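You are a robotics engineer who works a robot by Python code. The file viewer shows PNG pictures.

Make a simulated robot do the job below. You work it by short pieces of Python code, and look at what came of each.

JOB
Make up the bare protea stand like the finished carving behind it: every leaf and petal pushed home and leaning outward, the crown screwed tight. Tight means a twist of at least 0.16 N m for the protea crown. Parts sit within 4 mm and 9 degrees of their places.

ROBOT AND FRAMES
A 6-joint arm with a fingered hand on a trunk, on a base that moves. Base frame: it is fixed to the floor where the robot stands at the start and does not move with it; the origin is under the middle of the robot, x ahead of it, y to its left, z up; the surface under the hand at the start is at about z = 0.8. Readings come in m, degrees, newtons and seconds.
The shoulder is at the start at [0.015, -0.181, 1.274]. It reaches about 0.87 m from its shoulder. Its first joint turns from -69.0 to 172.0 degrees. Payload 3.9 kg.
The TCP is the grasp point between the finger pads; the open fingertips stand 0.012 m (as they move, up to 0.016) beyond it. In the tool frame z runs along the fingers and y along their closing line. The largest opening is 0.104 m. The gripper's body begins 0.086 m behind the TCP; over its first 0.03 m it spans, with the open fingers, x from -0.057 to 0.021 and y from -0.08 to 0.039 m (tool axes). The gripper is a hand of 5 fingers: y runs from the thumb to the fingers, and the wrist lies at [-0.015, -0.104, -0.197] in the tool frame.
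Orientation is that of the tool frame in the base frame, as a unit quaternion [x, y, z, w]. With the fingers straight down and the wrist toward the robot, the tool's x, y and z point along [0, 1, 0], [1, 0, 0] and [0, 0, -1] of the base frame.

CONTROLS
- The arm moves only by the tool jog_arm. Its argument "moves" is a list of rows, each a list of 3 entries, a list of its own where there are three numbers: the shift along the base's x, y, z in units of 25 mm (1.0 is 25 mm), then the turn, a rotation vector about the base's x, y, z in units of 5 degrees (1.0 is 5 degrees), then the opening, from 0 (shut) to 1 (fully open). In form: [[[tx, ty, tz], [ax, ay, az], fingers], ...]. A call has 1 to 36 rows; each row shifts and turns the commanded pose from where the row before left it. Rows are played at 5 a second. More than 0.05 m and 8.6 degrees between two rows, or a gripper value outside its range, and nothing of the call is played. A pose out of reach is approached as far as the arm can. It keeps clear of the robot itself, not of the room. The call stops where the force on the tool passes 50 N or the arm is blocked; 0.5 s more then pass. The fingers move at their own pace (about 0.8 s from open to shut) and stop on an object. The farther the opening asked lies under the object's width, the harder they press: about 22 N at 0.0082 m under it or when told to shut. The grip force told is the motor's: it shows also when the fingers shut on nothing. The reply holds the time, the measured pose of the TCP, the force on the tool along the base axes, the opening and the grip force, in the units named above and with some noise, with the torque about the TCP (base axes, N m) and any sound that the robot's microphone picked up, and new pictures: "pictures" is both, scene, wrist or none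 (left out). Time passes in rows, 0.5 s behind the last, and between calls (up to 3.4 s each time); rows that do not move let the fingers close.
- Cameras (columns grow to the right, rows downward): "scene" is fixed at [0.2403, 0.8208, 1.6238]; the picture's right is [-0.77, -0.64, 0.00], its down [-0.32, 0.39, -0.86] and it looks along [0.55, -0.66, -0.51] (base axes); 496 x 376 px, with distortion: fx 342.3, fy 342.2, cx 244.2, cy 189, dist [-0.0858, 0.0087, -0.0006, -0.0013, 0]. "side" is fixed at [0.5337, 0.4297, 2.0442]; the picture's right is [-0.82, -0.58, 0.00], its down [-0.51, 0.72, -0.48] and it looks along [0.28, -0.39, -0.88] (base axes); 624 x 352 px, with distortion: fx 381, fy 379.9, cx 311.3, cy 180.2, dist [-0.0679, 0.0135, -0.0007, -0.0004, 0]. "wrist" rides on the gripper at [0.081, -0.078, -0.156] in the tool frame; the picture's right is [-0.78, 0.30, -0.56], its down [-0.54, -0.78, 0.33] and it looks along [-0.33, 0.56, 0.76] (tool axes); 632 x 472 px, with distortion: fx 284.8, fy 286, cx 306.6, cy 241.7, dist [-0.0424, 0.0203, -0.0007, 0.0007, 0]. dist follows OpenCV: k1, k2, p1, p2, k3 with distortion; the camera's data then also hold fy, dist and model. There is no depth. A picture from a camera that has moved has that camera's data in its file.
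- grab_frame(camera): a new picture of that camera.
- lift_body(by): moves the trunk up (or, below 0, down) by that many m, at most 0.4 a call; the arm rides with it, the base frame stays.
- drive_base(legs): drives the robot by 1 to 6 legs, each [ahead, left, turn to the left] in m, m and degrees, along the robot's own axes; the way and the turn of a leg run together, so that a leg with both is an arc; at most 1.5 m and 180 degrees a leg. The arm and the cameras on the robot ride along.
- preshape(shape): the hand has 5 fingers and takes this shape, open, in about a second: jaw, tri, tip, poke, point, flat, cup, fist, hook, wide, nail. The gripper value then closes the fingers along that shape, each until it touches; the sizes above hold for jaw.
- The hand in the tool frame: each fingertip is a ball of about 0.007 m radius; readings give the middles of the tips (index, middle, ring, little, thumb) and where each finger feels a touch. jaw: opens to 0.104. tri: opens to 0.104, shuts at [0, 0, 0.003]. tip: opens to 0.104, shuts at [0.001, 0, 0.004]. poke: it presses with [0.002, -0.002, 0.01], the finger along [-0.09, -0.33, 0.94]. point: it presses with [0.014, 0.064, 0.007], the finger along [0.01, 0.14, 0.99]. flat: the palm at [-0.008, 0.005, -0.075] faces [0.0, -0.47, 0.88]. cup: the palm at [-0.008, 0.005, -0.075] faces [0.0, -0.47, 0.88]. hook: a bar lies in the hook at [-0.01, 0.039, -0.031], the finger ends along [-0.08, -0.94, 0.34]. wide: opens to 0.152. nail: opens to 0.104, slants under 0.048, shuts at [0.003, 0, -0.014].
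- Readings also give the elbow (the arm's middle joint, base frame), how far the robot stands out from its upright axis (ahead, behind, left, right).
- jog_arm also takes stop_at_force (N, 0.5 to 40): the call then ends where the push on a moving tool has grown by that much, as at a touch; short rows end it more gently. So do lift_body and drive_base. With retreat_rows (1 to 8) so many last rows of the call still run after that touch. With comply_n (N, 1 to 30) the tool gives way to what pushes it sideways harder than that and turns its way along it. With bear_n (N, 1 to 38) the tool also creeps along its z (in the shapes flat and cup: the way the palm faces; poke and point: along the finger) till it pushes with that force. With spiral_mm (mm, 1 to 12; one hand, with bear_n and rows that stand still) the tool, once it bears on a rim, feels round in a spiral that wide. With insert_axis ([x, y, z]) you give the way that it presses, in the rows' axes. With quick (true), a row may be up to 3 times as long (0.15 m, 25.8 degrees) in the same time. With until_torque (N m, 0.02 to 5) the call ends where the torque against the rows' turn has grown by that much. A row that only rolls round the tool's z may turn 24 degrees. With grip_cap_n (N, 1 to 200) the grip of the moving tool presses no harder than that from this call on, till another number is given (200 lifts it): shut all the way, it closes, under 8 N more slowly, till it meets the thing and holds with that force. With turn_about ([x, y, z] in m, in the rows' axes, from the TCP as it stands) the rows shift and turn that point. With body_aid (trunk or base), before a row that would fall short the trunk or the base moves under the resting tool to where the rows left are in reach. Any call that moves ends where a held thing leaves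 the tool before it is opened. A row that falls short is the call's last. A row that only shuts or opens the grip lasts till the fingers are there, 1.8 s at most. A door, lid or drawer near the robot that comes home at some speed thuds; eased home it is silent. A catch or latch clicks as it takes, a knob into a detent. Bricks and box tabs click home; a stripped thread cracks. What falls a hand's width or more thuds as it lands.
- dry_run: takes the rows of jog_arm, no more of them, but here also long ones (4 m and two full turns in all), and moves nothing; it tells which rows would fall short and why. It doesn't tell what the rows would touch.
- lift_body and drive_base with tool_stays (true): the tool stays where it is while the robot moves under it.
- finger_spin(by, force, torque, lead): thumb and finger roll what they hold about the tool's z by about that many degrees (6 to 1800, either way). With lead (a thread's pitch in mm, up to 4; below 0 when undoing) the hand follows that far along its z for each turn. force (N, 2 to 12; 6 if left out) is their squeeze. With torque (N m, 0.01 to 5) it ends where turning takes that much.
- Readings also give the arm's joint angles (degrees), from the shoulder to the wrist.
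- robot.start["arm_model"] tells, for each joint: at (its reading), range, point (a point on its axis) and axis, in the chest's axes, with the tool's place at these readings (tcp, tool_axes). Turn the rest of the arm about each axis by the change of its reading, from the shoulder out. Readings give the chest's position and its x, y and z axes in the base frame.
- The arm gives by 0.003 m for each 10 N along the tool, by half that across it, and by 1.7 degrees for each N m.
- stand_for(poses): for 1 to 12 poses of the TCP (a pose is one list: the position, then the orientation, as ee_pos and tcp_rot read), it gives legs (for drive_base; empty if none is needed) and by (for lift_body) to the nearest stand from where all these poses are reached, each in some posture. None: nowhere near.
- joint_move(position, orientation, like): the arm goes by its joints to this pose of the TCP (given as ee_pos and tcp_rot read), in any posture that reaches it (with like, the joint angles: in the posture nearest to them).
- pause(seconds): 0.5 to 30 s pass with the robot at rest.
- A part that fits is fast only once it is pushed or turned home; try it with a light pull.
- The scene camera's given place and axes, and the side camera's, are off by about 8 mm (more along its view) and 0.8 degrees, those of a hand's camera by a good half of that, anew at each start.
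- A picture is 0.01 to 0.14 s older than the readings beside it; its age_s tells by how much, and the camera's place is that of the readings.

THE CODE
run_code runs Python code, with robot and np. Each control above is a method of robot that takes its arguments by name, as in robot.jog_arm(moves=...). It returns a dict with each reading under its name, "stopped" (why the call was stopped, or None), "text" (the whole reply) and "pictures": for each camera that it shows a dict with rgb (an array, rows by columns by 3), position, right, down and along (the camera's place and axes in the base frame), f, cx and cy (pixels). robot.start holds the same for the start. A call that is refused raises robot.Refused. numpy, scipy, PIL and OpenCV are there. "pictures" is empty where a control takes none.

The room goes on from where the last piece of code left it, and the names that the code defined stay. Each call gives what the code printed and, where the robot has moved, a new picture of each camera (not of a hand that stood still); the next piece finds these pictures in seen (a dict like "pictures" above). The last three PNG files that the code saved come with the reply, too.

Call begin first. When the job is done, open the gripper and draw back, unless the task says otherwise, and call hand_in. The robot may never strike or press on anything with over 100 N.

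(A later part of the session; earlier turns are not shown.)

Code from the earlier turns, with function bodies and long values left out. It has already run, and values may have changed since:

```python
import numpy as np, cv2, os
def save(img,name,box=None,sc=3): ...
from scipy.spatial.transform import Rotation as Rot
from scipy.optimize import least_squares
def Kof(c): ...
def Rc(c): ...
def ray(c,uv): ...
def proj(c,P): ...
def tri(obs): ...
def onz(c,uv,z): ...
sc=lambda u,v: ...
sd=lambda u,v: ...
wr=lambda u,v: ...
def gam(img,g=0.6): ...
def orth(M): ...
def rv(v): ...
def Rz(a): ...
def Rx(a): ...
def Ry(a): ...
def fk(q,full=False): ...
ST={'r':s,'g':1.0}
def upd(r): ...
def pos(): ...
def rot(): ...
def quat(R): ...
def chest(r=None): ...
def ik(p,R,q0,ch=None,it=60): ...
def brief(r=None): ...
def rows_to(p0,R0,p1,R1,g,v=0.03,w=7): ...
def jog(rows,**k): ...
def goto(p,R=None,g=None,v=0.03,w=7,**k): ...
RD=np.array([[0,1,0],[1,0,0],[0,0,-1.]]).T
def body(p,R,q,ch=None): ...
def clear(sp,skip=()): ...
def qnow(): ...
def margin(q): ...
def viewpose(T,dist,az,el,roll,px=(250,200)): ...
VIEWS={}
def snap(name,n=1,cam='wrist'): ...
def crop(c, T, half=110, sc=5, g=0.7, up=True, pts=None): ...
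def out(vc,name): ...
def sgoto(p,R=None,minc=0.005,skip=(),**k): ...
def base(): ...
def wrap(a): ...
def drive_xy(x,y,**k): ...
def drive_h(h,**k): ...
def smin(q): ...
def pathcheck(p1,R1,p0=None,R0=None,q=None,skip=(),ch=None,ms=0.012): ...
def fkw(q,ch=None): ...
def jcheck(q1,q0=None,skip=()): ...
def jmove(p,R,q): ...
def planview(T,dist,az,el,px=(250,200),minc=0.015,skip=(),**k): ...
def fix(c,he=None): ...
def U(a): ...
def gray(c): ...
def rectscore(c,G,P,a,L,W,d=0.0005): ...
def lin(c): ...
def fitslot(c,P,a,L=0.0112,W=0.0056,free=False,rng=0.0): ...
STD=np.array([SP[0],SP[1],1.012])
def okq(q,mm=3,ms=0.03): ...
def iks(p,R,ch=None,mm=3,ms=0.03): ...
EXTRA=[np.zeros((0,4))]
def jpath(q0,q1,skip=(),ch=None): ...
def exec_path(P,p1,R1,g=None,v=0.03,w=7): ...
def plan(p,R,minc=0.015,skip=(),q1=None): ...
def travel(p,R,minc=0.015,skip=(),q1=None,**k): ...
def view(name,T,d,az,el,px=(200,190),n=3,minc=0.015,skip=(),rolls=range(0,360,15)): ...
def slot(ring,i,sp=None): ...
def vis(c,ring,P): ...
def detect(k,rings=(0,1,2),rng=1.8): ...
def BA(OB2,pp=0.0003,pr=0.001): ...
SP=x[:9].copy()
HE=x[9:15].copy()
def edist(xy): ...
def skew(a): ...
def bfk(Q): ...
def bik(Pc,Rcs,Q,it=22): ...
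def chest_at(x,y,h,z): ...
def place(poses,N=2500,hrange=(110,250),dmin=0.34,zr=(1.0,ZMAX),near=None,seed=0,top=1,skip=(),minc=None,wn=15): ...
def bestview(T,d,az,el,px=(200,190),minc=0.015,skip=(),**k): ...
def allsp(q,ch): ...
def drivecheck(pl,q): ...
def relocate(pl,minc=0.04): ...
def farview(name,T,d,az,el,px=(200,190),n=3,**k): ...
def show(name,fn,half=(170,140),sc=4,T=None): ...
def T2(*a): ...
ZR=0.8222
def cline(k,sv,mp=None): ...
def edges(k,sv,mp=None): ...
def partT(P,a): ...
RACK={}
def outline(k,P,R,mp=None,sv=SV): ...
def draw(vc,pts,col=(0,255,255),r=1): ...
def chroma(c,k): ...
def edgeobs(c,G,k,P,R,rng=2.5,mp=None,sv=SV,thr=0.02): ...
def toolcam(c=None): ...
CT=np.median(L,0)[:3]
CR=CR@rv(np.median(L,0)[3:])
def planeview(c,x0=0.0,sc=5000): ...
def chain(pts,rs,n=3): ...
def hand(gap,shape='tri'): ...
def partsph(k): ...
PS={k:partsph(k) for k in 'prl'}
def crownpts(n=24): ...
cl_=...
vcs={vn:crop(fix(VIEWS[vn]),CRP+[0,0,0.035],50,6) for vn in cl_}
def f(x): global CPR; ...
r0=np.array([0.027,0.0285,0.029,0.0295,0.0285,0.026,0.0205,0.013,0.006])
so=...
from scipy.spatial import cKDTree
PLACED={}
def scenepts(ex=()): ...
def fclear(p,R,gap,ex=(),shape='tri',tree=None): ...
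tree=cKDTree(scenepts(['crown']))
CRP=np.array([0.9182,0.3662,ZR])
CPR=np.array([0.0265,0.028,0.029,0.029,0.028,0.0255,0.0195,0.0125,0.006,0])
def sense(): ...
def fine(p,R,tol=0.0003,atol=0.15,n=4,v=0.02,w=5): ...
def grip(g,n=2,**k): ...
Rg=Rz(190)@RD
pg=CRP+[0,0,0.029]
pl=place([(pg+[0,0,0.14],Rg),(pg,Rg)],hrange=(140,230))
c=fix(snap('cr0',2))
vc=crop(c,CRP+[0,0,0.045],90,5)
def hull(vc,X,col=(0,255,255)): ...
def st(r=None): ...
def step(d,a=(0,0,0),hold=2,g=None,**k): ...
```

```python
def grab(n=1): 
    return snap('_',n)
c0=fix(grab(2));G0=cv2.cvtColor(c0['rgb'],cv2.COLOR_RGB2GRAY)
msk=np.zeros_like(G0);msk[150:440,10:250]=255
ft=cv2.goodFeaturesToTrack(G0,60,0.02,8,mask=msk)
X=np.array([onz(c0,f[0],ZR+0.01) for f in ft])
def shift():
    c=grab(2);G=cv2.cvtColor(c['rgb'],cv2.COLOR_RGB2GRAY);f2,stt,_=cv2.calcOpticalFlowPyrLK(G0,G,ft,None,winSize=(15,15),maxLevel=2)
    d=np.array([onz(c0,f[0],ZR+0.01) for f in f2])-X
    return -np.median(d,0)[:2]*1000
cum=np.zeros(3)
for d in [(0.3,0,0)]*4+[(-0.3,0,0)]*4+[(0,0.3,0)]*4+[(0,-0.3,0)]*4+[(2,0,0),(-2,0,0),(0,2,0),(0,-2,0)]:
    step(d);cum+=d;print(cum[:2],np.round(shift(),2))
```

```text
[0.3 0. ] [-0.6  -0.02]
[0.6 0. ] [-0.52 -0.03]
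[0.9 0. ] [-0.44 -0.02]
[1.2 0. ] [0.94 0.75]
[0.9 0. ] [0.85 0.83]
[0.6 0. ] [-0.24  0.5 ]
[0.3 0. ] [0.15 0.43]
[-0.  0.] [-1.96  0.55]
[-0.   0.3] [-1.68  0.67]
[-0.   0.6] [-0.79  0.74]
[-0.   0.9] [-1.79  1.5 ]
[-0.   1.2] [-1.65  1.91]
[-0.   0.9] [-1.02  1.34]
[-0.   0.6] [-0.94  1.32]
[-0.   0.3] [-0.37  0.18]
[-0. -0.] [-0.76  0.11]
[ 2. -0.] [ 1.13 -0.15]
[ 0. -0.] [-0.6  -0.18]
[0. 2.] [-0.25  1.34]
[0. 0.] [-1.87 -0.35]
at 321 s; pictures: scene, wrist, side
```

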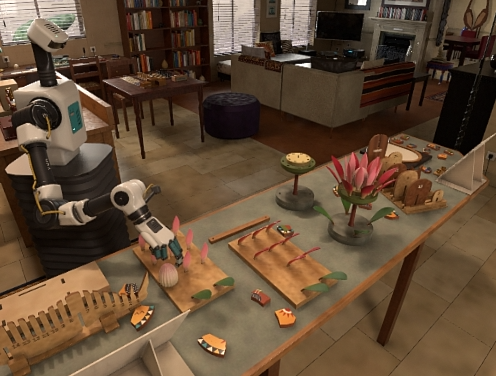

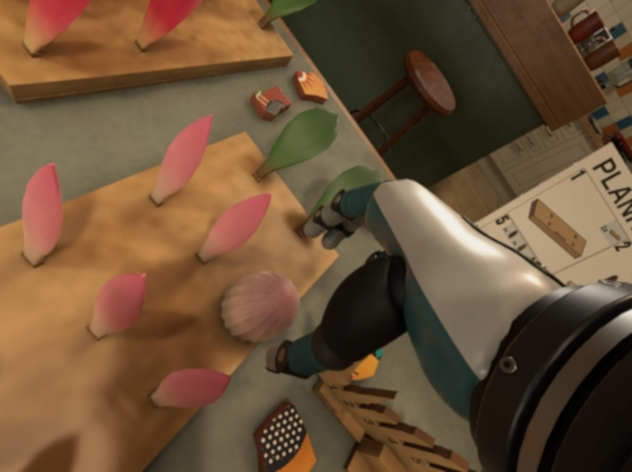

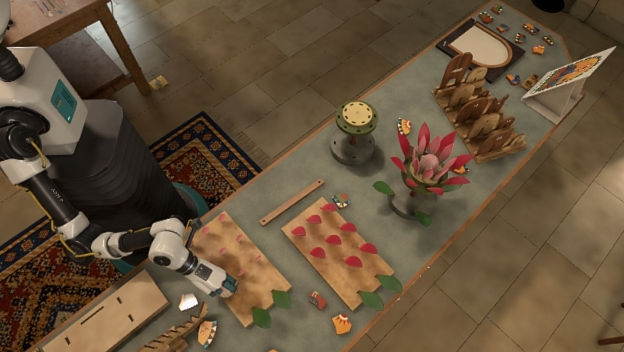

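```python
L=[]
def shift2():
    c=grab(2);G=cv2.cvtColor(c['rgb'],cv2.COLOR_RGB2GRAY);f2,stt,_=cv2.calcOpticalFlowPyrLK(G0,G,ft,None,winSize=(15,15),maxLevel=2)
    ca=fix(c);R=Rc(c)@CR.T;cb=dict(c);cb['position']=pos()+R@CT;cb=fix(cb)
    return [np.median(np.array([onz(k,f[0],ZR+0.01) for f in f2])-X,0)[:2]*1000 for k in (c0,ca,cb)]
for d in [(0,0,0)]*3+[(1,0,0),(-1,0,0),(0,1,0),(0,-1,0)]*3:
    step(d);a,b,c_=shift2();L.append(np.r_[a,b,c_]);print(d,np.round(-a,2),np.round(b,2),np.round(c_,2),pos())
print(np.std(L,0))
```

```text
(0, 0, 0) [-1.56 -0.44] [ 1.17 -0.31] [0.97 1.78] [0.9175 0.3648 0.92  ]
(0, 0, 0) [-1.59 -0.45] [ 1.24 -0.29] [1.07 1.82] [0.9175 0.3648 0.9199]
(0, 0, 0) [-1.15 -0.39] [ 0.81 -0.32] [0.64 1.87] [0.9175 0.3649 0.92  ]
(1, 0, 0) [-0.85 -0.39] [ 0.45 -0.35] [0.32 1.82] [0.9175 0.3649 0.92  ]
(-1, 0, 0) [-1.44 -0.38] [ 1.06 -0.33] [0.9  1.85] [0.9175 0.3649 0.92  ]
(0, 1, 0) [-1.83  0.47] [0.79 1.88] [0.96 1.99] [0.9177 0.3659 0.9205]
(0, -1, 0) [-1.91  0.67] [1.06 1.75] [1.12 1.85] [0.9178 0.366  0.9206]
(1, 0, 0) [-0.88  0.22] [0.62 1.99] [0.23 1.06] [0.9178 0.3648 0.9203]
(-1, 0, 0) [-1.41 -0.22] [0.27 0.61] [0.8  1.48] [0.9175 0.3647 0.9195]
(0, 1, 0) [-1.35  1.28] [ 0.5  -0.37] [0.36 1.7 ] [0.9174 0.3662 0.9208]
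(0, -1, 0) [-1.19  0.57] [0.97 1.32] [0.32 2.11] [0.9174 0.3661 0.9199]
(1, 0, 0) [0.09 0.91] [0.17 1.07] [1.18 0.85] [0.9195 0.3652 0.9201]
(-1, 0, 0) [-1.01  0.67] [1.   0.56] [1.19 1.24] [0.9185 0.3654 0.9205]
(0, 1, 0) [-1.43  1.6 ] [0.81 0.38] [0.83 1.26] [0.9178 0.3664 0.9209]
(0, -1, 0) [-0.68  1.09] [1.93 0.01] [1.51 1.7 ] [0.9189 0.3663 0.9195]
[0.487  0.6735 0.4232 0.86   0.3678 0.3524]
at 331 s; pictures: scene, wrist, side
```

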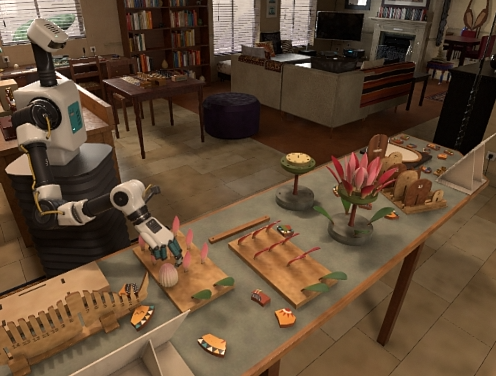

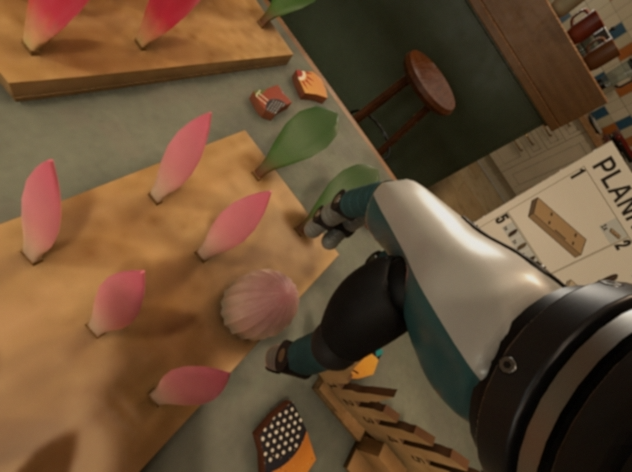

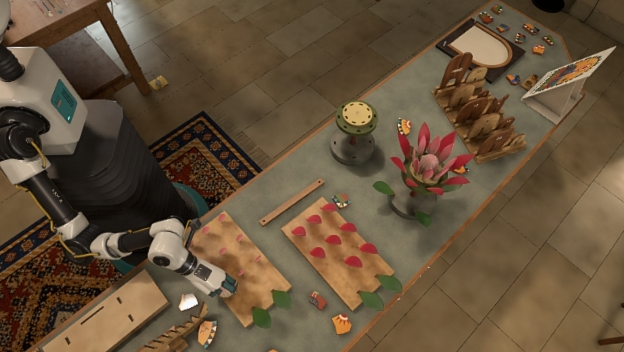

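```python
def fine(p,R,v=0.02,w=5,tol=0.0012,**k):
    p=np.array(p,float)
    for i in range(3):
        pc,Rcur=pos(),rot()
        if i and np.linalg.norm(pc-p)<tol and np.degrees(Rot.from_matrix(R@Rcur.T).magnitude())<0.4: break
        r=jog(rows_to(pc,Rcur,p,R,ST['g'],v,w)+[[[0,0,0],[0,0,0],ST['g']]]*2,**k)
        if r['stopped']: raise RuntimeError('stopped')
    return ST['r']
fine(pg,Rg,v=0.01,stop_at_force=5);brief();c1=fix(snap('cr1',2))
grip(0.6);grip(0.4,3);brief();print(ST['r']['text']);c2=fix(snap('cr2',2))
ims=[]
for c in (c1,c2):
    vc=crop(c,CRP+[0,0,0.035],90,4);hull(vc,crownpts(48)+CRP);ims.append(vc['rgb'])
out(np.hstack(ims),'a.png')
```

```text
t 336.0 p [0.9191 0.3668 0.8514] F [-0.2, -1.0, 0.3] T [-0.01, 0.02, 0.03] gap 0.0809 gf 0.0 q [16.8, 30.7, 0.0, 88.6, 14.2, -70.3, 26.7]  
t 339.0 p [0.9188 0.3666 0.8514] F [-1.9, 0.0, 0.5] T [0.03, -0.03, 0.04] gap 0.0464 gf 13.4 q [16.9, 30.6, 0.0, 88.5, 14.2, -70.3, 26.6]  
time_s: 339.0
ee_pos: [0.9188, 0.3666, 0.8514]
tcp_rot: [0.767, -0.642, -0.001, -0.001]
ft_force: [-1.9, 0.0, 0.5]
mean force: [-1.04, 0.03, 0.05]
torque: [0.03, -0.03, 0.04]
finger_gap: 0.0464
grasp_force: 13.4
shape: tri
fingertips: [[0.0094, 0.0321, 0.0042], [-0.0093, 0.0305, 0.0041], [-0.0253, -0.0065, -0.064], [-0.0372, -0.006, -0.0691], [-0.0002, -0.0335, 0.0034]]
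touch: [[0.0077, 0.027, 0.0035], [-0.0083, 0.0262, 0.0037], -, -, [-0.0001, -0.0283, 0.0036]]
joint angles: [16.9, 30.6, 0.0, 88.5, 14.2, -70.3, 26.6]
elbow: [1.3047, 0.5095, 0.9811]
joints allow a turn about the tool's z of: [110.0, -90.0]
trunk travel left (down, up): [-0.352, 0.105]
robot x, y, heading: [1.6131, 0.3018, -143.4]
stands out: [0.576, 0.313, 0.29, 0.531]
chest position: [1.6258, 0.3189, 1.2534]
chest axes: [[-0.8011, -0.5977, -0.0316], [0.5979, -0.8016, 0.0034], [-0.0274, -0.0161, 0.9995]]
stops so far: 1
at 339 s; pictures: scene, wrist, side, a.png
```

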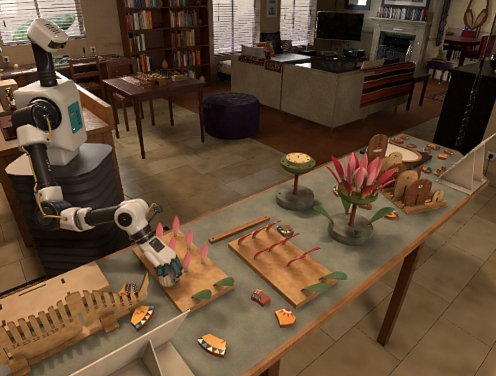

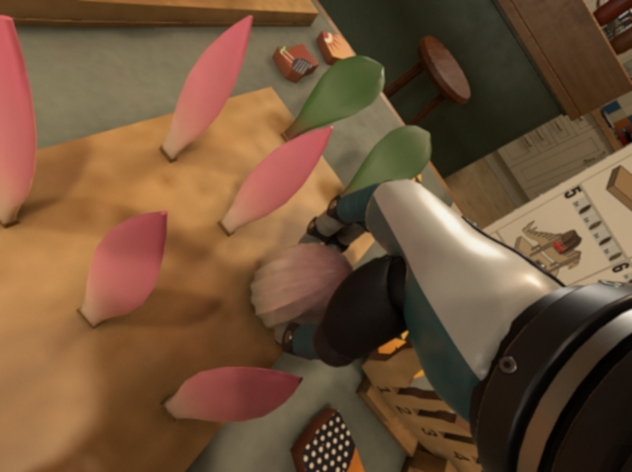

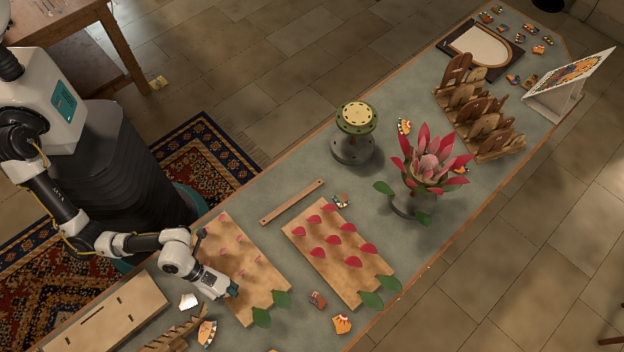

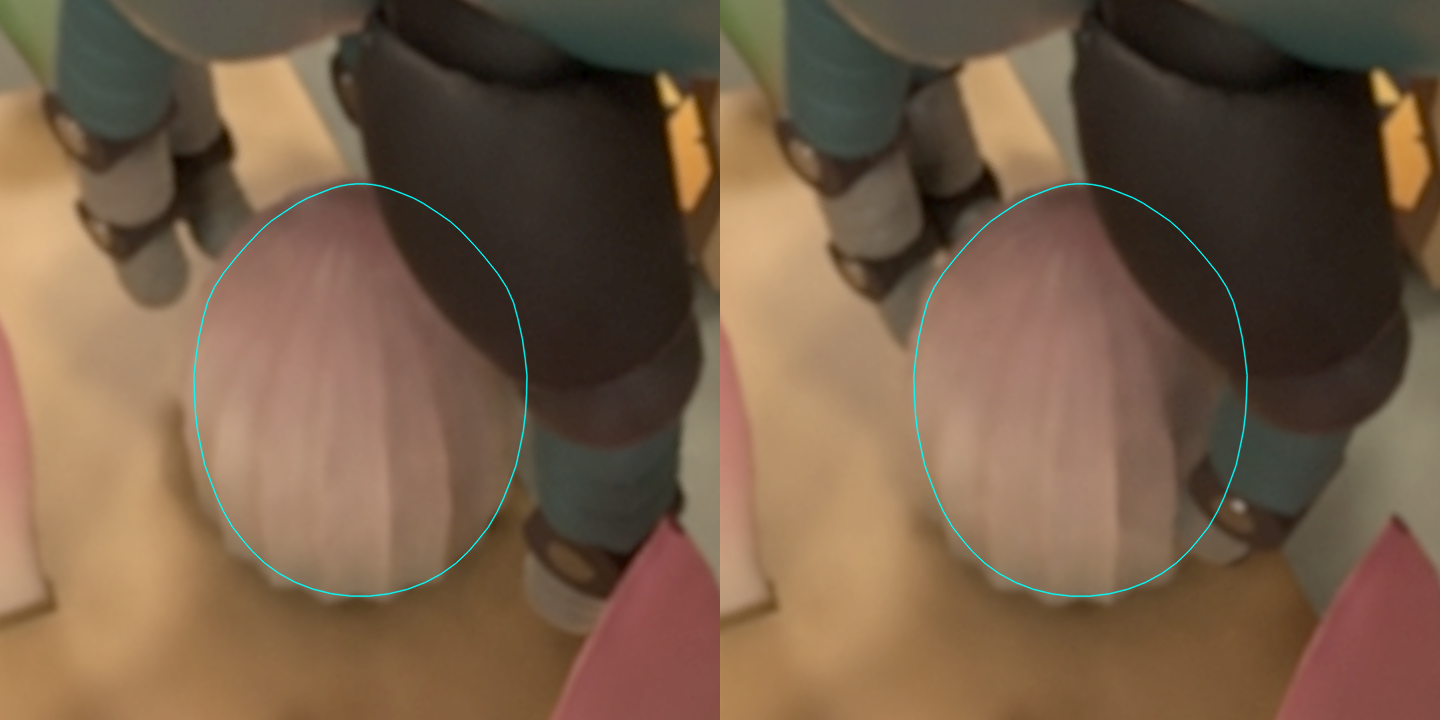

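```python
grip(0.3,3);brief();print(ST['r']['touch'],ST['r']['fingertips'])
c2=snap('cr2',2)
for dz in (4,8,15):
    step((0,0,dz),hold=3);brief();print(ST['r'].get('mean force'))
goto(pos()+[0,0,0.1],v=0.02);upd(robot.pause(seconds=1));brief();print(ST['r']['text'])
c3=snap('cr3',2)
ims=[]
Rflip=np.diag([1,-1,-1.])
for c in (c2,c3):
    tc=toolcam(c);im=cv2.resize(gam(c['rgb'],0.6)[200:380,220:400],None,fx=4,fy=4,interpolation=cv2.INTER_CUBIC);ims.append(im)
out(np.hstack(ims),'a.png')
```

```text
t 339.8 p [0.9189 0.3667 0.8516] F [-2.2, 0.2, 1.9] T [0.01, -0.02, 0.01] gap 0.0449 gf 22.1 q [16.9, 30.6, 0.0, 88.5, 14.2, -70.3, 26.6]  
[[0.008, 0.0277, 0.0035], [-0.0066, 0.0271, 0.0043], None, None, [0.0013, -0.0285, 0.0033]] [[0.0091, 0.0315, 0.0043], [-0.0093, 0.0305, 0.0041], [-0.0248, -0.0044, -0.065], [-0.0372, -0.005, -0.0701], [0.0001, -0.0321, 0.0032]]
t 340.7 p [0.9187 0.3664 0.8526] F [-0.6, 0.3, -1.3] T [0.01, 0.02, -0.03] gap 0.0449 gf 22.2 q [16.7, 30.8, 0.0, 89.1, 14.2, -70.7, 26.8]  
[-1.76, 0.13, -1.38]
t 341.6 p [0.9195 0.3661 0.862 ] F [0.5, -0.3, -0.8] T [0.02, 0.0, 0.03] gap 0.0443 gf 21.8 q [17.2, 31.3, 0.0, 89.9, 14.7, -72.0, 26.9]  
[0.27, 0.14, -1.13]
t 342.5 p [0.9197 0.3678 0.8773] F [-0.6, 0.2, -0.3] T [0.01, 0.01, -0.01] gap 0.0443 gf 21.6 q [17.6, 32.4, 0.0, 91.9, 15.7, -74.2, 27.4]  
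[0.24, 0.03, -0.6]
t 345.0 p [0.9198 0.3679 0.9785] F [0.0, 0.5, 0.3] T [0.0, 0.01, 0.0] gap 0.0443 gf 21.5 q [24.5, 38.0, 0.0, 100.5, 21.5, -88.9, 28.7]  
time_s: 345.0
ee_pos: [0.9198, 0.3679, 0.9785]
tcp_rot: [0.767, -0.642, 0.0, 0.0]
ft_force: [0.0, 0.5, 0.3]
mean force: [0.05, 0.12, -0.7]
torque: [0.0, 0.01, 0.0]
finger_gap: 0.0443
grasp_force: 21.5
shape: tri
fingertips: [[0.0091, 0.0315, 0.0043], [-0.0086, 0.0307, 0.0037], [-0.0248, -0.0044, -0.065], [-0.0372, -0.005, -0.0701], [0.0009, -0.0325, 0.0033]]
touch: [[0.0083, 0.027, 0.0033], [-0.0075, 0.0264, 0.0045], -, -, [0.001, -0.0282, 0.0036]]
joint angles: [24.5, 38.0, 0.0, 100.5, 21.5, -88.9, 28.7]
elbow: [1.2616, 0.5228, 1.0174]
trunk travel left (down, up): [-0.352, 0.105]
robot x, y, heading: [1.6131, 0.3018, -143.4]
stands out: [0.575, 0.313, 0.29, 0.531]
chest position: [1.6257, 0.319, 1.2534]
chest axes: [[-0.8011, -0.5977, -0.0316], [0.5979, -0.8016, 0.0036], [-0.0275, -0.016, 0.9995]]
stops so far: 1
at 345 s; pictures: scene, wrist, side, a.png
```

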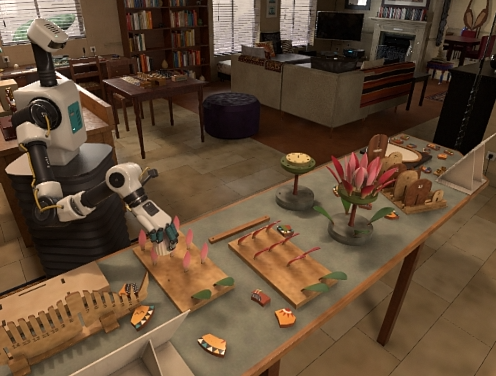

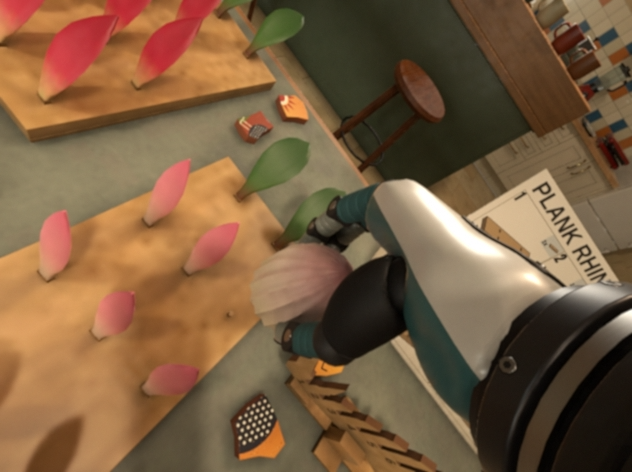

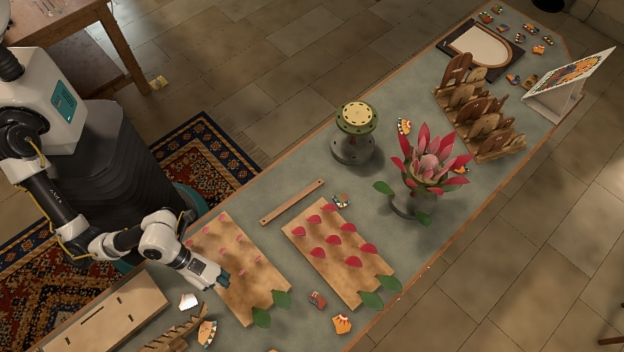

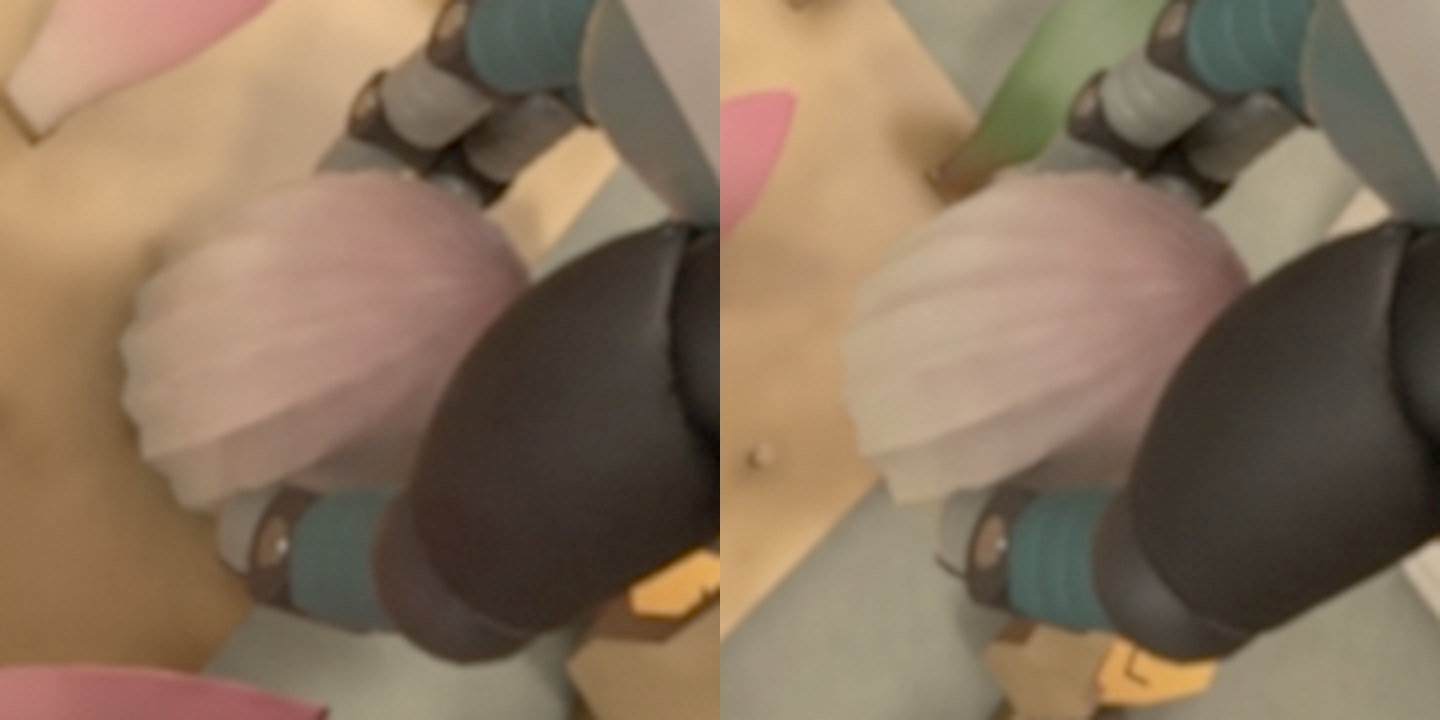

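```python
c3f=fix(c3);pegp=onz(c3f,(230.3,314.2),ZR+0.006);print(pegp)
r2=c2['r'];R2=Rot.from_quat(r2['tcp_rot']).as_matrix();offc=R2.T@(np.r_[0.5*(pegp[:2]+CRP[:2]),ZR]-np.array([0.9188,0.3666,0.8514]));print(offc)
EXTRA[0]=np.array([[0,0,0.005,0.036]])
pS=np.array([SP[0],SP[1],SP[2]+0.029])
best=None
for Y0 in range(140,230,15):
    ps=[(pS+[0,0,0.06],Rz(Y0+55)@RD)]+[(pS,Rz(Y0+d)@RD) for d in (55,25,0,-25,-55)]
    pl=place(ps,N=4000,hrange=(130,240),wn=3)
    if pl: print(Y0,{k:np.round(v,2) for k,v in pl.items() if k in 'xyhzS'})
    if pl and (best is None or pl['S']>best[1]['S']): best=(Y0,pl)
print(best)
```

```text
[0.9176 0.3664 0.8282]
[0.0002 0.0009 0.0292]
140 {'x': np.float64(1.43), 'y': np.float64(-0.83), 'h': np.float64(173.8), 'z': np.float64(1.34), 'S': np.float64(18.46)}
155 {'x': np.float64(1.54), 'y': np.float64(-0.69), 'h': np.float64(191.05), 'z': np.float64(1.33), 'S': np.float64(18.44)}
170 {'x': np.float64(1.64), 'y': np.float64(-0.44), 'h': np.float64(216.6), 'z': np.float64(1.34), 'S': np.float64(16.38)}
185 {'x': np.float64(1.63), 'y': np.float64(-0.35), 'h': np.float64(216.6), 'z': np.float64(1.34), 'S': np.float64(20.97)}
200 {'x': np.float64(1.6), 'y': np.float64(-0.32), 'h': np.float64(216.6), 'z': np.float64(1.34), 'S': np.float64(18.9)}
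215 {'x': np.float64(1.59), 'y': np.float64(-0.17), 'h': np.float64(225.68), 'z': np.float64(1.3), 'S': np.float64(14.7)}
(185, {'x': np.float64(1.625679198753203), 'y': np.float64(-0.35307400455609134), 'h': np.float64(216.6), 'z': np.float64(1.345), 'S': np.float64(20.97449701398505), 'cost': np.float64(18.09351259095228), 'q': [array([ 48.7812,  35.2437,   0.    ,  68.6796,  47.7839, -89.5465, -31.5553]), array([ 44.1223,  34.0708,   0.    ,  65.4135,  47.9645, -82.6341, -34.8809]), array([ 36.6312,  30.3339,   0.    ,  77.4061,  27.1147, -78.6218,  -0.2989]), array([ 37.0275,  23.9113,   0.    ,  77.2195,   5.7077, -81.4764,  23.6273]), array([ 41.4078,  17.7215,   0.    ,  69.5757, -13.1089, -86.472 ,  45.525 ]), array([ 51.0393,  12.9745,   0.    ,  51.352 , -27.6645, -93.5634,  72.9302])], 'stay': False, 'cl': (np.float64(0.14694345850427795), 'stand')})
at 345 s; pictures: none, as the robot has not moved
```

```python
Y0,pl=best;relocate(pl)
Rs=Rz(Y0+55)@RD
tgt=lambda R,h:np.array([SP[0],SP[1],SP[2]+h])-R@offc
travel(tgt(Rs,0.06),Rs);fine(tgt(Rs,0.022),Rs);brief()
def camfit(name,rings=(0,1),ok=None,rng=2.4):
    # refine the camera's pose on the stand's empty slots
    o=[x for x in detect(name,rings,rng) if ok is None or ok(x)];c=VIEWS[name]
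    f=lambda x:np.r_[np.concatenate([(proj(fix(c,HE+x),slot(r,i)[0])[0]-uv)/0.2 for k,r,i,uv in o]),x[:3]/0.0008,x[3:]/0.002]
    so=least_squares(f,np.zeros(6),x_scale=0.001,loss='cauchy',f_scale=2);return fix(c,HE+so.x),o,so.fun[:-6].reshape(-1,2)*0.2
def toolof(cf):
    R=Rc(cf)@rv(HE[3:]).T@CR.T;return cf['position']-R@(CT+CR@HE[:3]),R
snap('cr4',2)
cf,o,e=camfit('cr4');print([(x[1],x[2]) for x in o],np.round(e,2));p_,R_=toolof(cf);print((p_+R_@offc-[SP[0],SP[1],SP[2]])*1000)
vc=crop(cf,STD+[0,0,0.02],110,5)
for r in (0,1): draw(vc,[slot(r,i)[0] for i in range(8)],r=2)
out(vc,'a.png')
```

```text
t 356.5 p [ 0.886  -0.3342  1.0679] F [0.4, 0.6, -1.1] T [0.01, 0.01, 0.0] gap 0.0436 gf 22.2 q [46.4, 36.4, 0.0, 65.8, 50.2, -85.1, -34.8]  
[(0, 0), (0, 1), (0, 6), (0, 7), (1, 0), (1, 1), (1, 6), (1, 7)] [[ 0.01  0.02]
 [ 0.03 -0.04]
 [-0.03  0.01]
 [-0.05 -0.01]
 [ 0.09  0.13]
 [-0.06  0.01]
 [-0.04 -0.12]
 [ 0.07  0.  ]]
[-0.431   0.3704 21.9455]
at 357 s; pictures: scene, wrist, side, a.png
```

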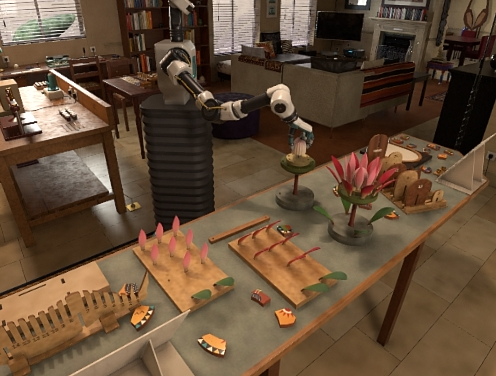

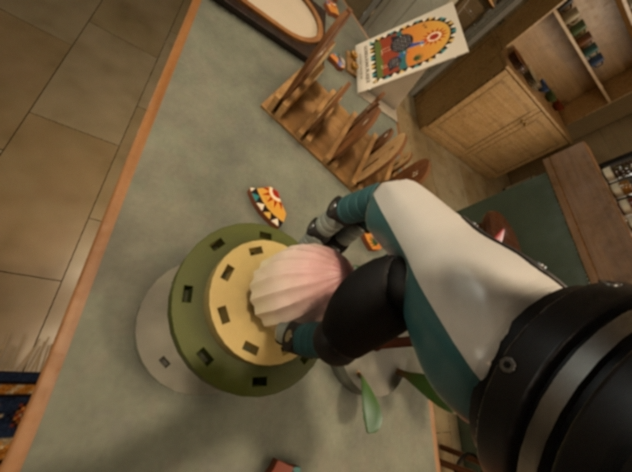

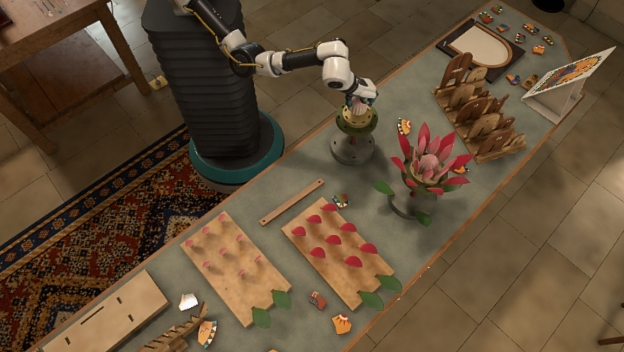

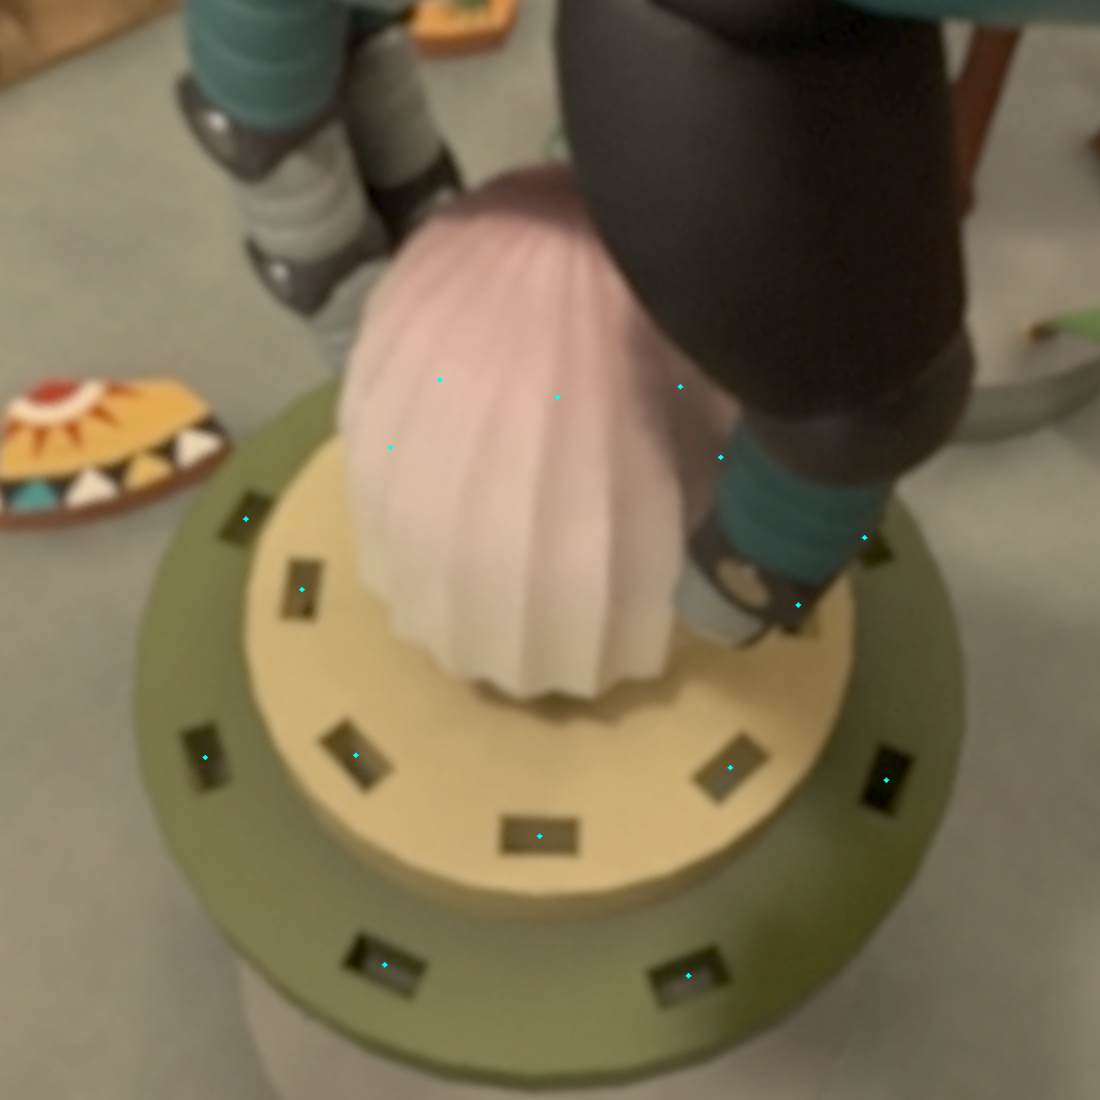

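```python
def mf(): return np.array(ST['r'].get('mean force',ST['r']['ft_force']),float)
def hgt(): return (pos()+rot()@offc-[SP[0],SP[1],SP[2]])*1000
step((0.4,-0.35,-6),hold=3);print(hgt(),mf())
for i in range(14):
    step((0,0,-1.3),hold=3);print(np.round(hgt(),1),mf(),ST['r']['torque'])
    if mf()[2]>2.5: break
print(ST['r']['text'])
```

```text
[ 0.7895  0.098  15.9394] [ 0.04 -0.07 -0.69]
[-0.1 -0.5 15.9] [ 0.1   0.47 -0.81] [0.04, -0.01, 0.02]
[ 0.4  0.4 13.6] [ 0.41  0.37 -0.57] [0.02, -0.03, -0.03]
[ 0.7  0.5 12.3] [ 0.13 -0.25 -1.  ] [0.0, 0.01, -0.03]
[ 0.4  0.1 10.5] [ 0.52 -0.1  -0.23] [0.03, 0.0, -0.03]
[ 0.1  0.4 10.4] [ 0.84 -0.39  2.28] [-0.04, 0.0, 0.01]
[ 0.3  0.3 10.2] [ 0.94 -0.13  4.08] [-0.01, 0.0, -0.01]
time_s: 362.8
ee_pos: [0.886, -0.3339, 1.0562]
tcp_rot: [0.966, -0.259, 0.0, 0.001]
ft_force: [2.2, -0.9, 3.8]
mean force: [0.94, -0.13, 4.08]
torque: [-0.01, 0.0, -0.01]
finger_gap: 0.0437
grasp_force: 21.5
shape: tri
fingertips: [[0.0078, 0.0312, 0.0038], [-0.0091, 0.0298, 0.0059], [-0.0248, -0.0044, -0.065], [-0.0372, -0.005, -0.0701], [0.0004, -0.0333, 0.0034]]
touch: [[0.0082, 0.0266, 0.0034], [-0.0068, 0.0264, 0.0044], -, -, [0.0016, -0.0285, 0.0037]]
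joint angles: [45.8, 36.0, 0.0, 64.7, 50.2, -83.7, -35.7]
elbow: [1.2304, -0.178, 1.1728]
joints allow a turn about the tool's z of: [130.0, -20.0]
trunk travel left (down, up): [-0.441, 0.016]
robot x, y, heading: [1.6305, -0.349, -143.7]
stands out: [0.658, 0.309, 0.297, 0.558]
chest position: [1.655, -0.3541, 1.3424]
chest axes: [[-0.8064, -0.5912, -0.0112], [0.5913, -0.8063, -0.0131], [-0.0013, -0.0172, 0.9999]]
stops so far: 1
at 363 s; pictures: scene, wrist, side
```

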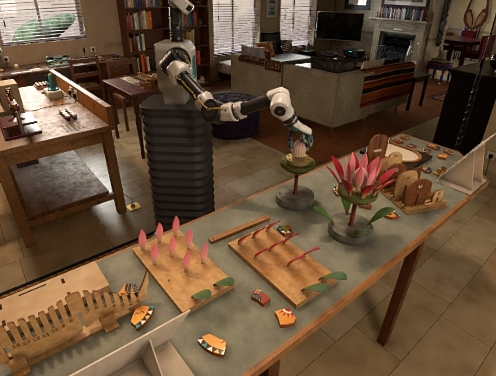

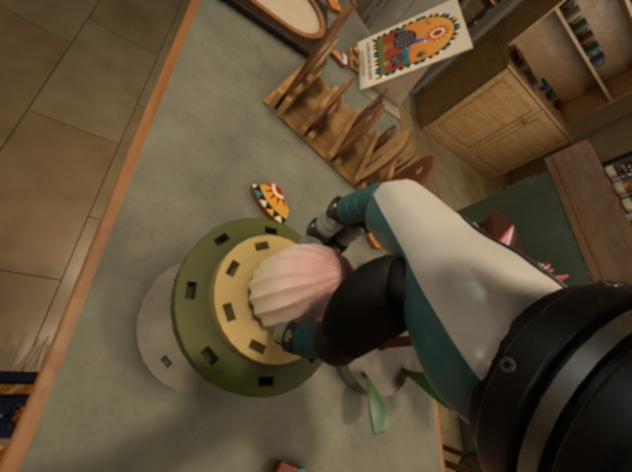

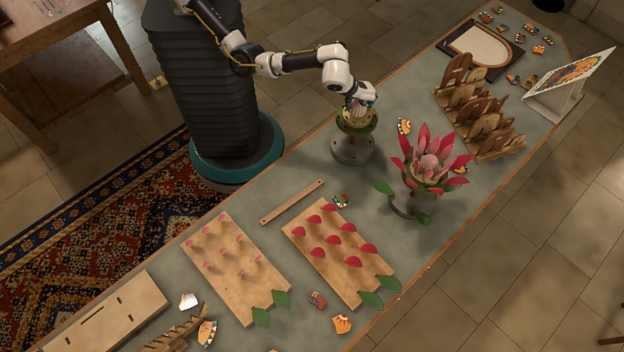

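```python
def mt(n=6):
    T=[]
    for i in range(n): T.append(upd(robot.pause(seconds=0.5))['torque'])
    return np.mean(T,0)
def yaw(): y=rot()[:,1];return np.degrees(np.arctan2(y[1],y[0]))%360
def turn(deg,dz=0,w=5,hold=2,**k):
    n=int(np.ceil(abs(deg)/w));o=rot()@offc;o[2]=0
    return jog([[[0,0,dz/n/25],[0,0,deg/n/5],ST['g']]]*n+[[[0,0,0],[0,0,0],ST['g']]]*hold,turn_about=o.tolist(),**k)
for i in range(6):
    r=turn(-20,-0.1,hold=3);print(round(yaw(),1),np.round(hgt(),1),mf(),r['torque'],[l for l in r['text'].split('\n') if 'sound' in l or 'heard' in l])
    if abs(r['torque'][2])>0.15 or r['stopped']: break
print(r['text'])
```

```text
220.0 [-0.3  1.7 10.3] [-1.37 -1.67 -1.39] [-0.07, 0.03, -0.01] []
200.0 [-0.7  1.4  7.3] [-0.93 -0.07 -0.54] [0.01, 0.01, 0.03] []
179.8 [-0.4  1.7  7.7] [-0.75  1.06 -1.15] [0.01, 0.01, 0.03] []
159.9 [-0.7  1.4  8.7] [ 0.62  0.8  -0.74] [0.0, 0.0, 0.0] []
139.9 [-0.6  1.5  8.3] [ 0.65  1.22 -0.55] [0.03, 0.0, -0.01] []
120.1 [-0.2  1.8  8.4] [ 0.73  1.01 -1.2 ] [0.04, -0.05, -0.02] []
time_s: 371.9
ee_pos: [0.8858, -0.3341, 1.0544]
tcp_rot: [-0.26, 0.966, 0.0, 0.002]
ft_force: [0.6, 0.0, -1.7]
mean force: [0.73, 1.01, -1.2]
torque: [0.04, -0.05, -0.02]
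finger_gap: 0.0435
grasp_force: 21.9
shape: tri
fingertips: [[0.0088, 0.0313, 0.0039], [-0.007, 0.0306, 0.0051], [-0.0248, -0.0044, -0.065], [-0.0372, -0.005, -0.0701], [0.0013, -0.0338, 0.0031]]
touch: [[0.0079, 0.0265, 0.0036], [-0.0063, 0.0262, 0.0053], -, -, [0.0003, -0.028, 0.0047]]
joint angles: [56.2, 13.7, 0.0, 44.6, -28.6, -96.6, 80.4]
elbow: [1.2412, -0.3106, 1.1847]
joints allow a turn about the tool's z of: [10.0, -140.0]
trunk travel left (down, up): [-0.441, 0.016]
robot x, y, heading: [1.6305, -0.349, -143.7]
stands out: [0.642, 0.309, 0.297, 0.517]
chest position: [1.6536, -0.3541, 1.3419]
chest axes: [[-0.8064, -0.5913, -0.0122], [0.5914, -0.8063, -0.0132], [-0.002, -0.0179, 0.9998]]
stops so far: 1
at 372 s; pictures: scene, wrist, side
```

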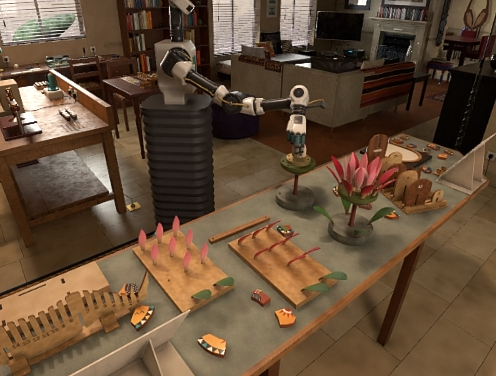

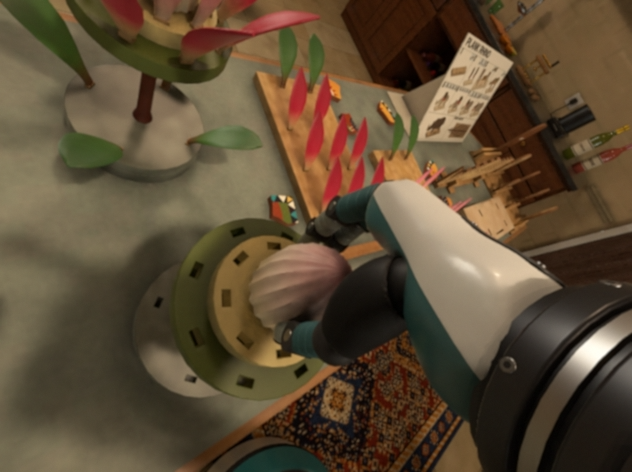

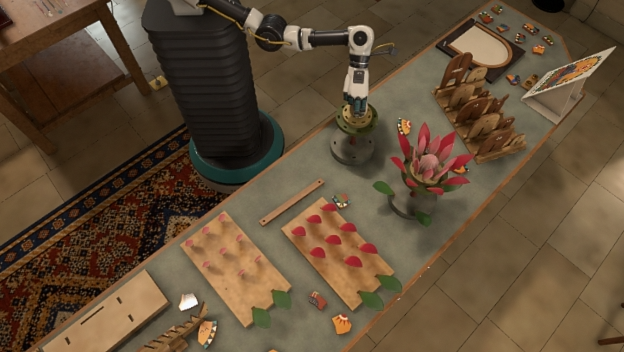

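```python
for i in range(9):
    step((0,0,-1.0),hold=3);print(np.round(hgt(),1),mf(),ST['r']['torque'])
    if mf()[2]>2.5: break
```

```text
[-0.1  1.5  6.8] [ 1.17  0.82 -0.21] [0.01, -0.03, 0.02]
[0.  1.8 6.1] [ 1.08  0.94 -0.14] [0.05, -0.01, 0.02]
[-0.5  2.4  5.3] [ 2.11 -0.19 -0.39] [-0.02, -0.04, -0.01]
[0.3 1.3 2.9] [ 2.82 -0.17 -0.21] [-0.06, -0.1, -0.03]
[0.2 1.2 2.9] [3.19 0.27 0.58] [-0.07, -0.09, -0.03]
[0.2 1.2 2.8] [3.21 0.13 1.48] [-0.11, -0.07, -0.02]
[-0.3  1.3  2.7] [ 3.83 -0.02  3.14] [-0.08, -0.08, 0.02]
at 378 s; pictures: scene, wrist, side
```

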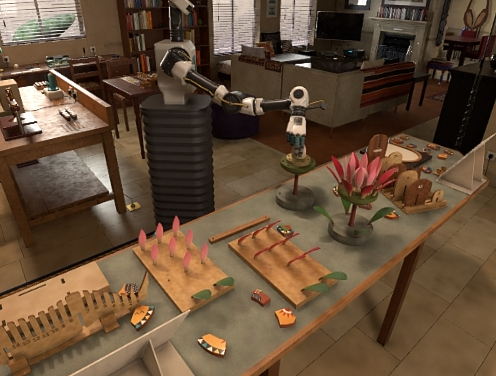

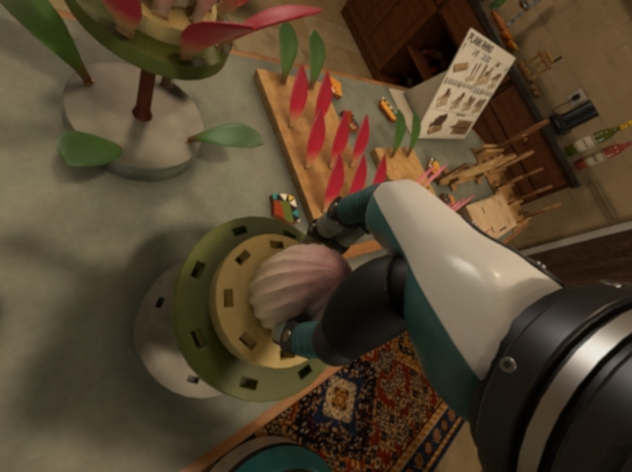

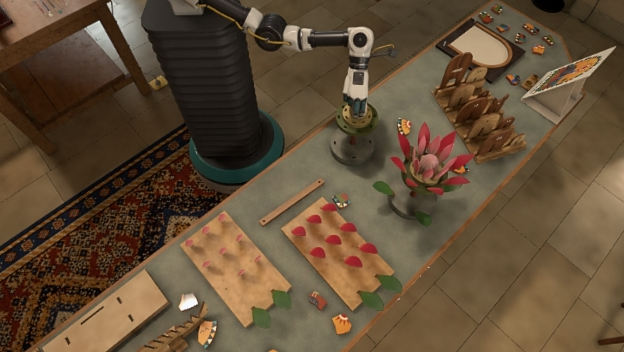

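```python
step((1.0,0,0.5),hold=3);print(np.round(hgt(),1),mf(),ST['r']['torque'])
grip(0.5);grip(0.72,3);print(np.round(hgt(),1),mf())
offc=np.array([0.0005,0,0.0292])
def regrip(h,Y=Y0+55):
    R=Rz(Y)@RD;p=np.array([SP[0],SP[1],SP[2]+h])-R@offc
    fine(p,R,w=7);c=snap('crx',2);cf,o,e=camfit('crx');p_,R_=toolof(cf);d=(p_+R_@offc-[SP[0],SP[1],SP[2]+h])*1000
    print('vis err',np.round(d,1),len(o),np.round(e.std(),2));return cf,d
cf,d=regrip(0.003)
vc=crop(cf,STD+[0,0,0.03],100,5);hull(vc,crownpts(48)+[SP[0],SP[1],SP[2]+0.003]);out(vc,'a.png')
```

```text
[-0.2  1.4  2.8] [4.05 0.11 1.92] [-0.09, -0.1, -0.03]
[-1.   1.8  4.3] [-0.04  0.39  0.1 ]
vis err [-0.8  1.1 -0.5] 8 0.12
at 389 s; pictures: scene, wrist, side, a.png
```

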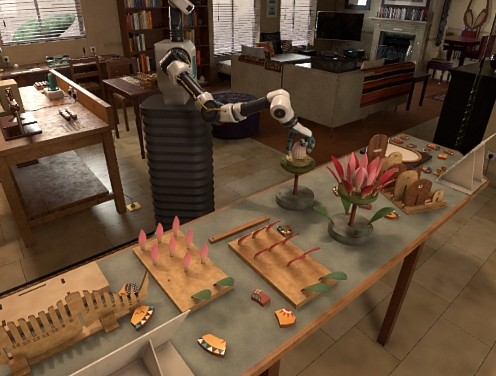

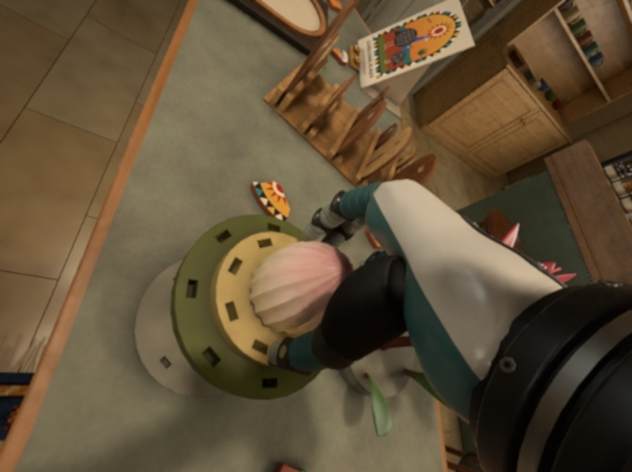

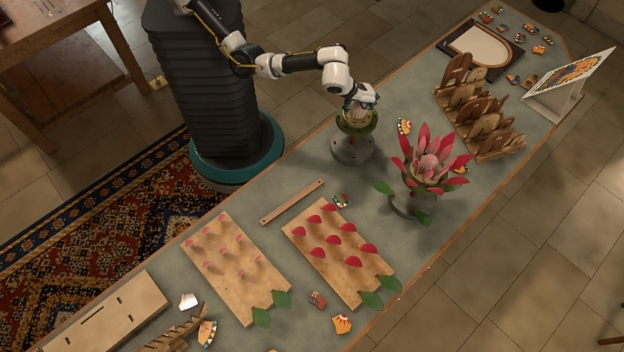

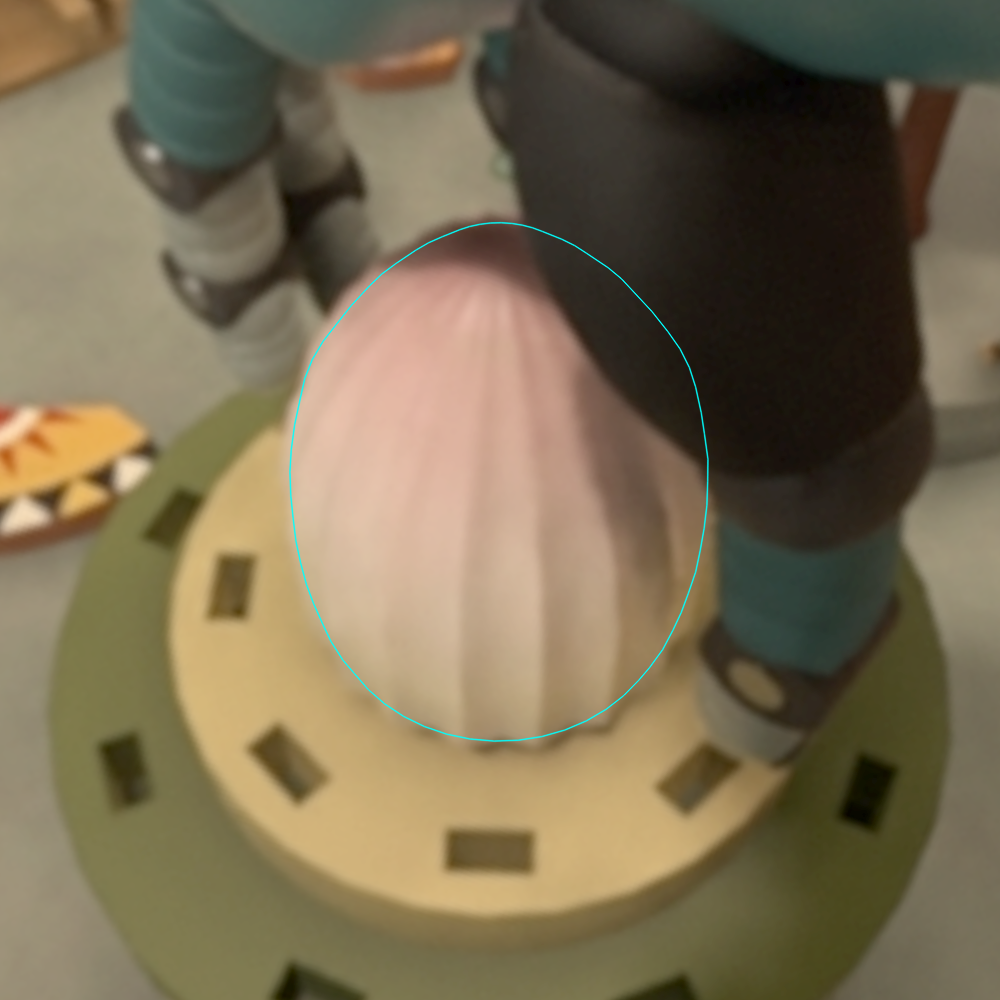

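```python
def extra(r): return [l for l in r['text'].split('\n') if not any(l.startswith(k) for k in ('time_s','ee_pos','tcp_rot','ft_force','mean force','torque','finger_gap','grasp_force','shape','fingertips','touch','joint','elbow','trunk','robot x','stands','chest','stops so'))]
def stroke(total=110,seg=22,lim=0.1):
    grip(0.55);grip(0.3,3);print('grip',ST['r']['finger_gap'],mf(),ST['r']['torque'])
    step((0,0,-1.8),hold=3);print(np.round(hgt(),1),mf())
    for i in range(int(total/seg)):
        F=mf();dz=float(np.clip((F[2]-3)*0.3,-0.8,0.8))
        r=turn(-seg,dz-0.08,w=3.7,hold=3,until_torque=0.12);print(round(yaw(),1),np.round(hgt(),1),mf(),r['torque'],extra(r))
        if abs(r['torque'][2])>lim or r['stopped']: return True
    return False
step(-d*[1,1,0]);t=stroke()
```

```text
grip 0.0452 [-0.29  0.62  0.07] [0.04, -0.03, 0.01]
[0.5 1.  3.9] [-0.33  1.34  2.48]
218.2 [0.4 1.4 3.8] [0.16 0.66 3.27] [0.11, -0.1, 0.02] []
196.3 [0.6 1.3 3.8] [-0.22  2.11  3.38] [0.03, -0.06, 0.03] []
174.2 [-0.5  0.4  1.2] [-0.03  2.26  3.53] [0.0, -0.09, 0.0] []
152.3 [-0.5  0.3  1.2] [0.02 1.24 3.35] [-0.03, -0.1, -0.02] []
130.2 [-0.6  0.2  1.1] [1.11 1.41 4.01] [-0.11, -0.09, 0.03] []
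at 404 s; pictures: scene, wrist, side
```

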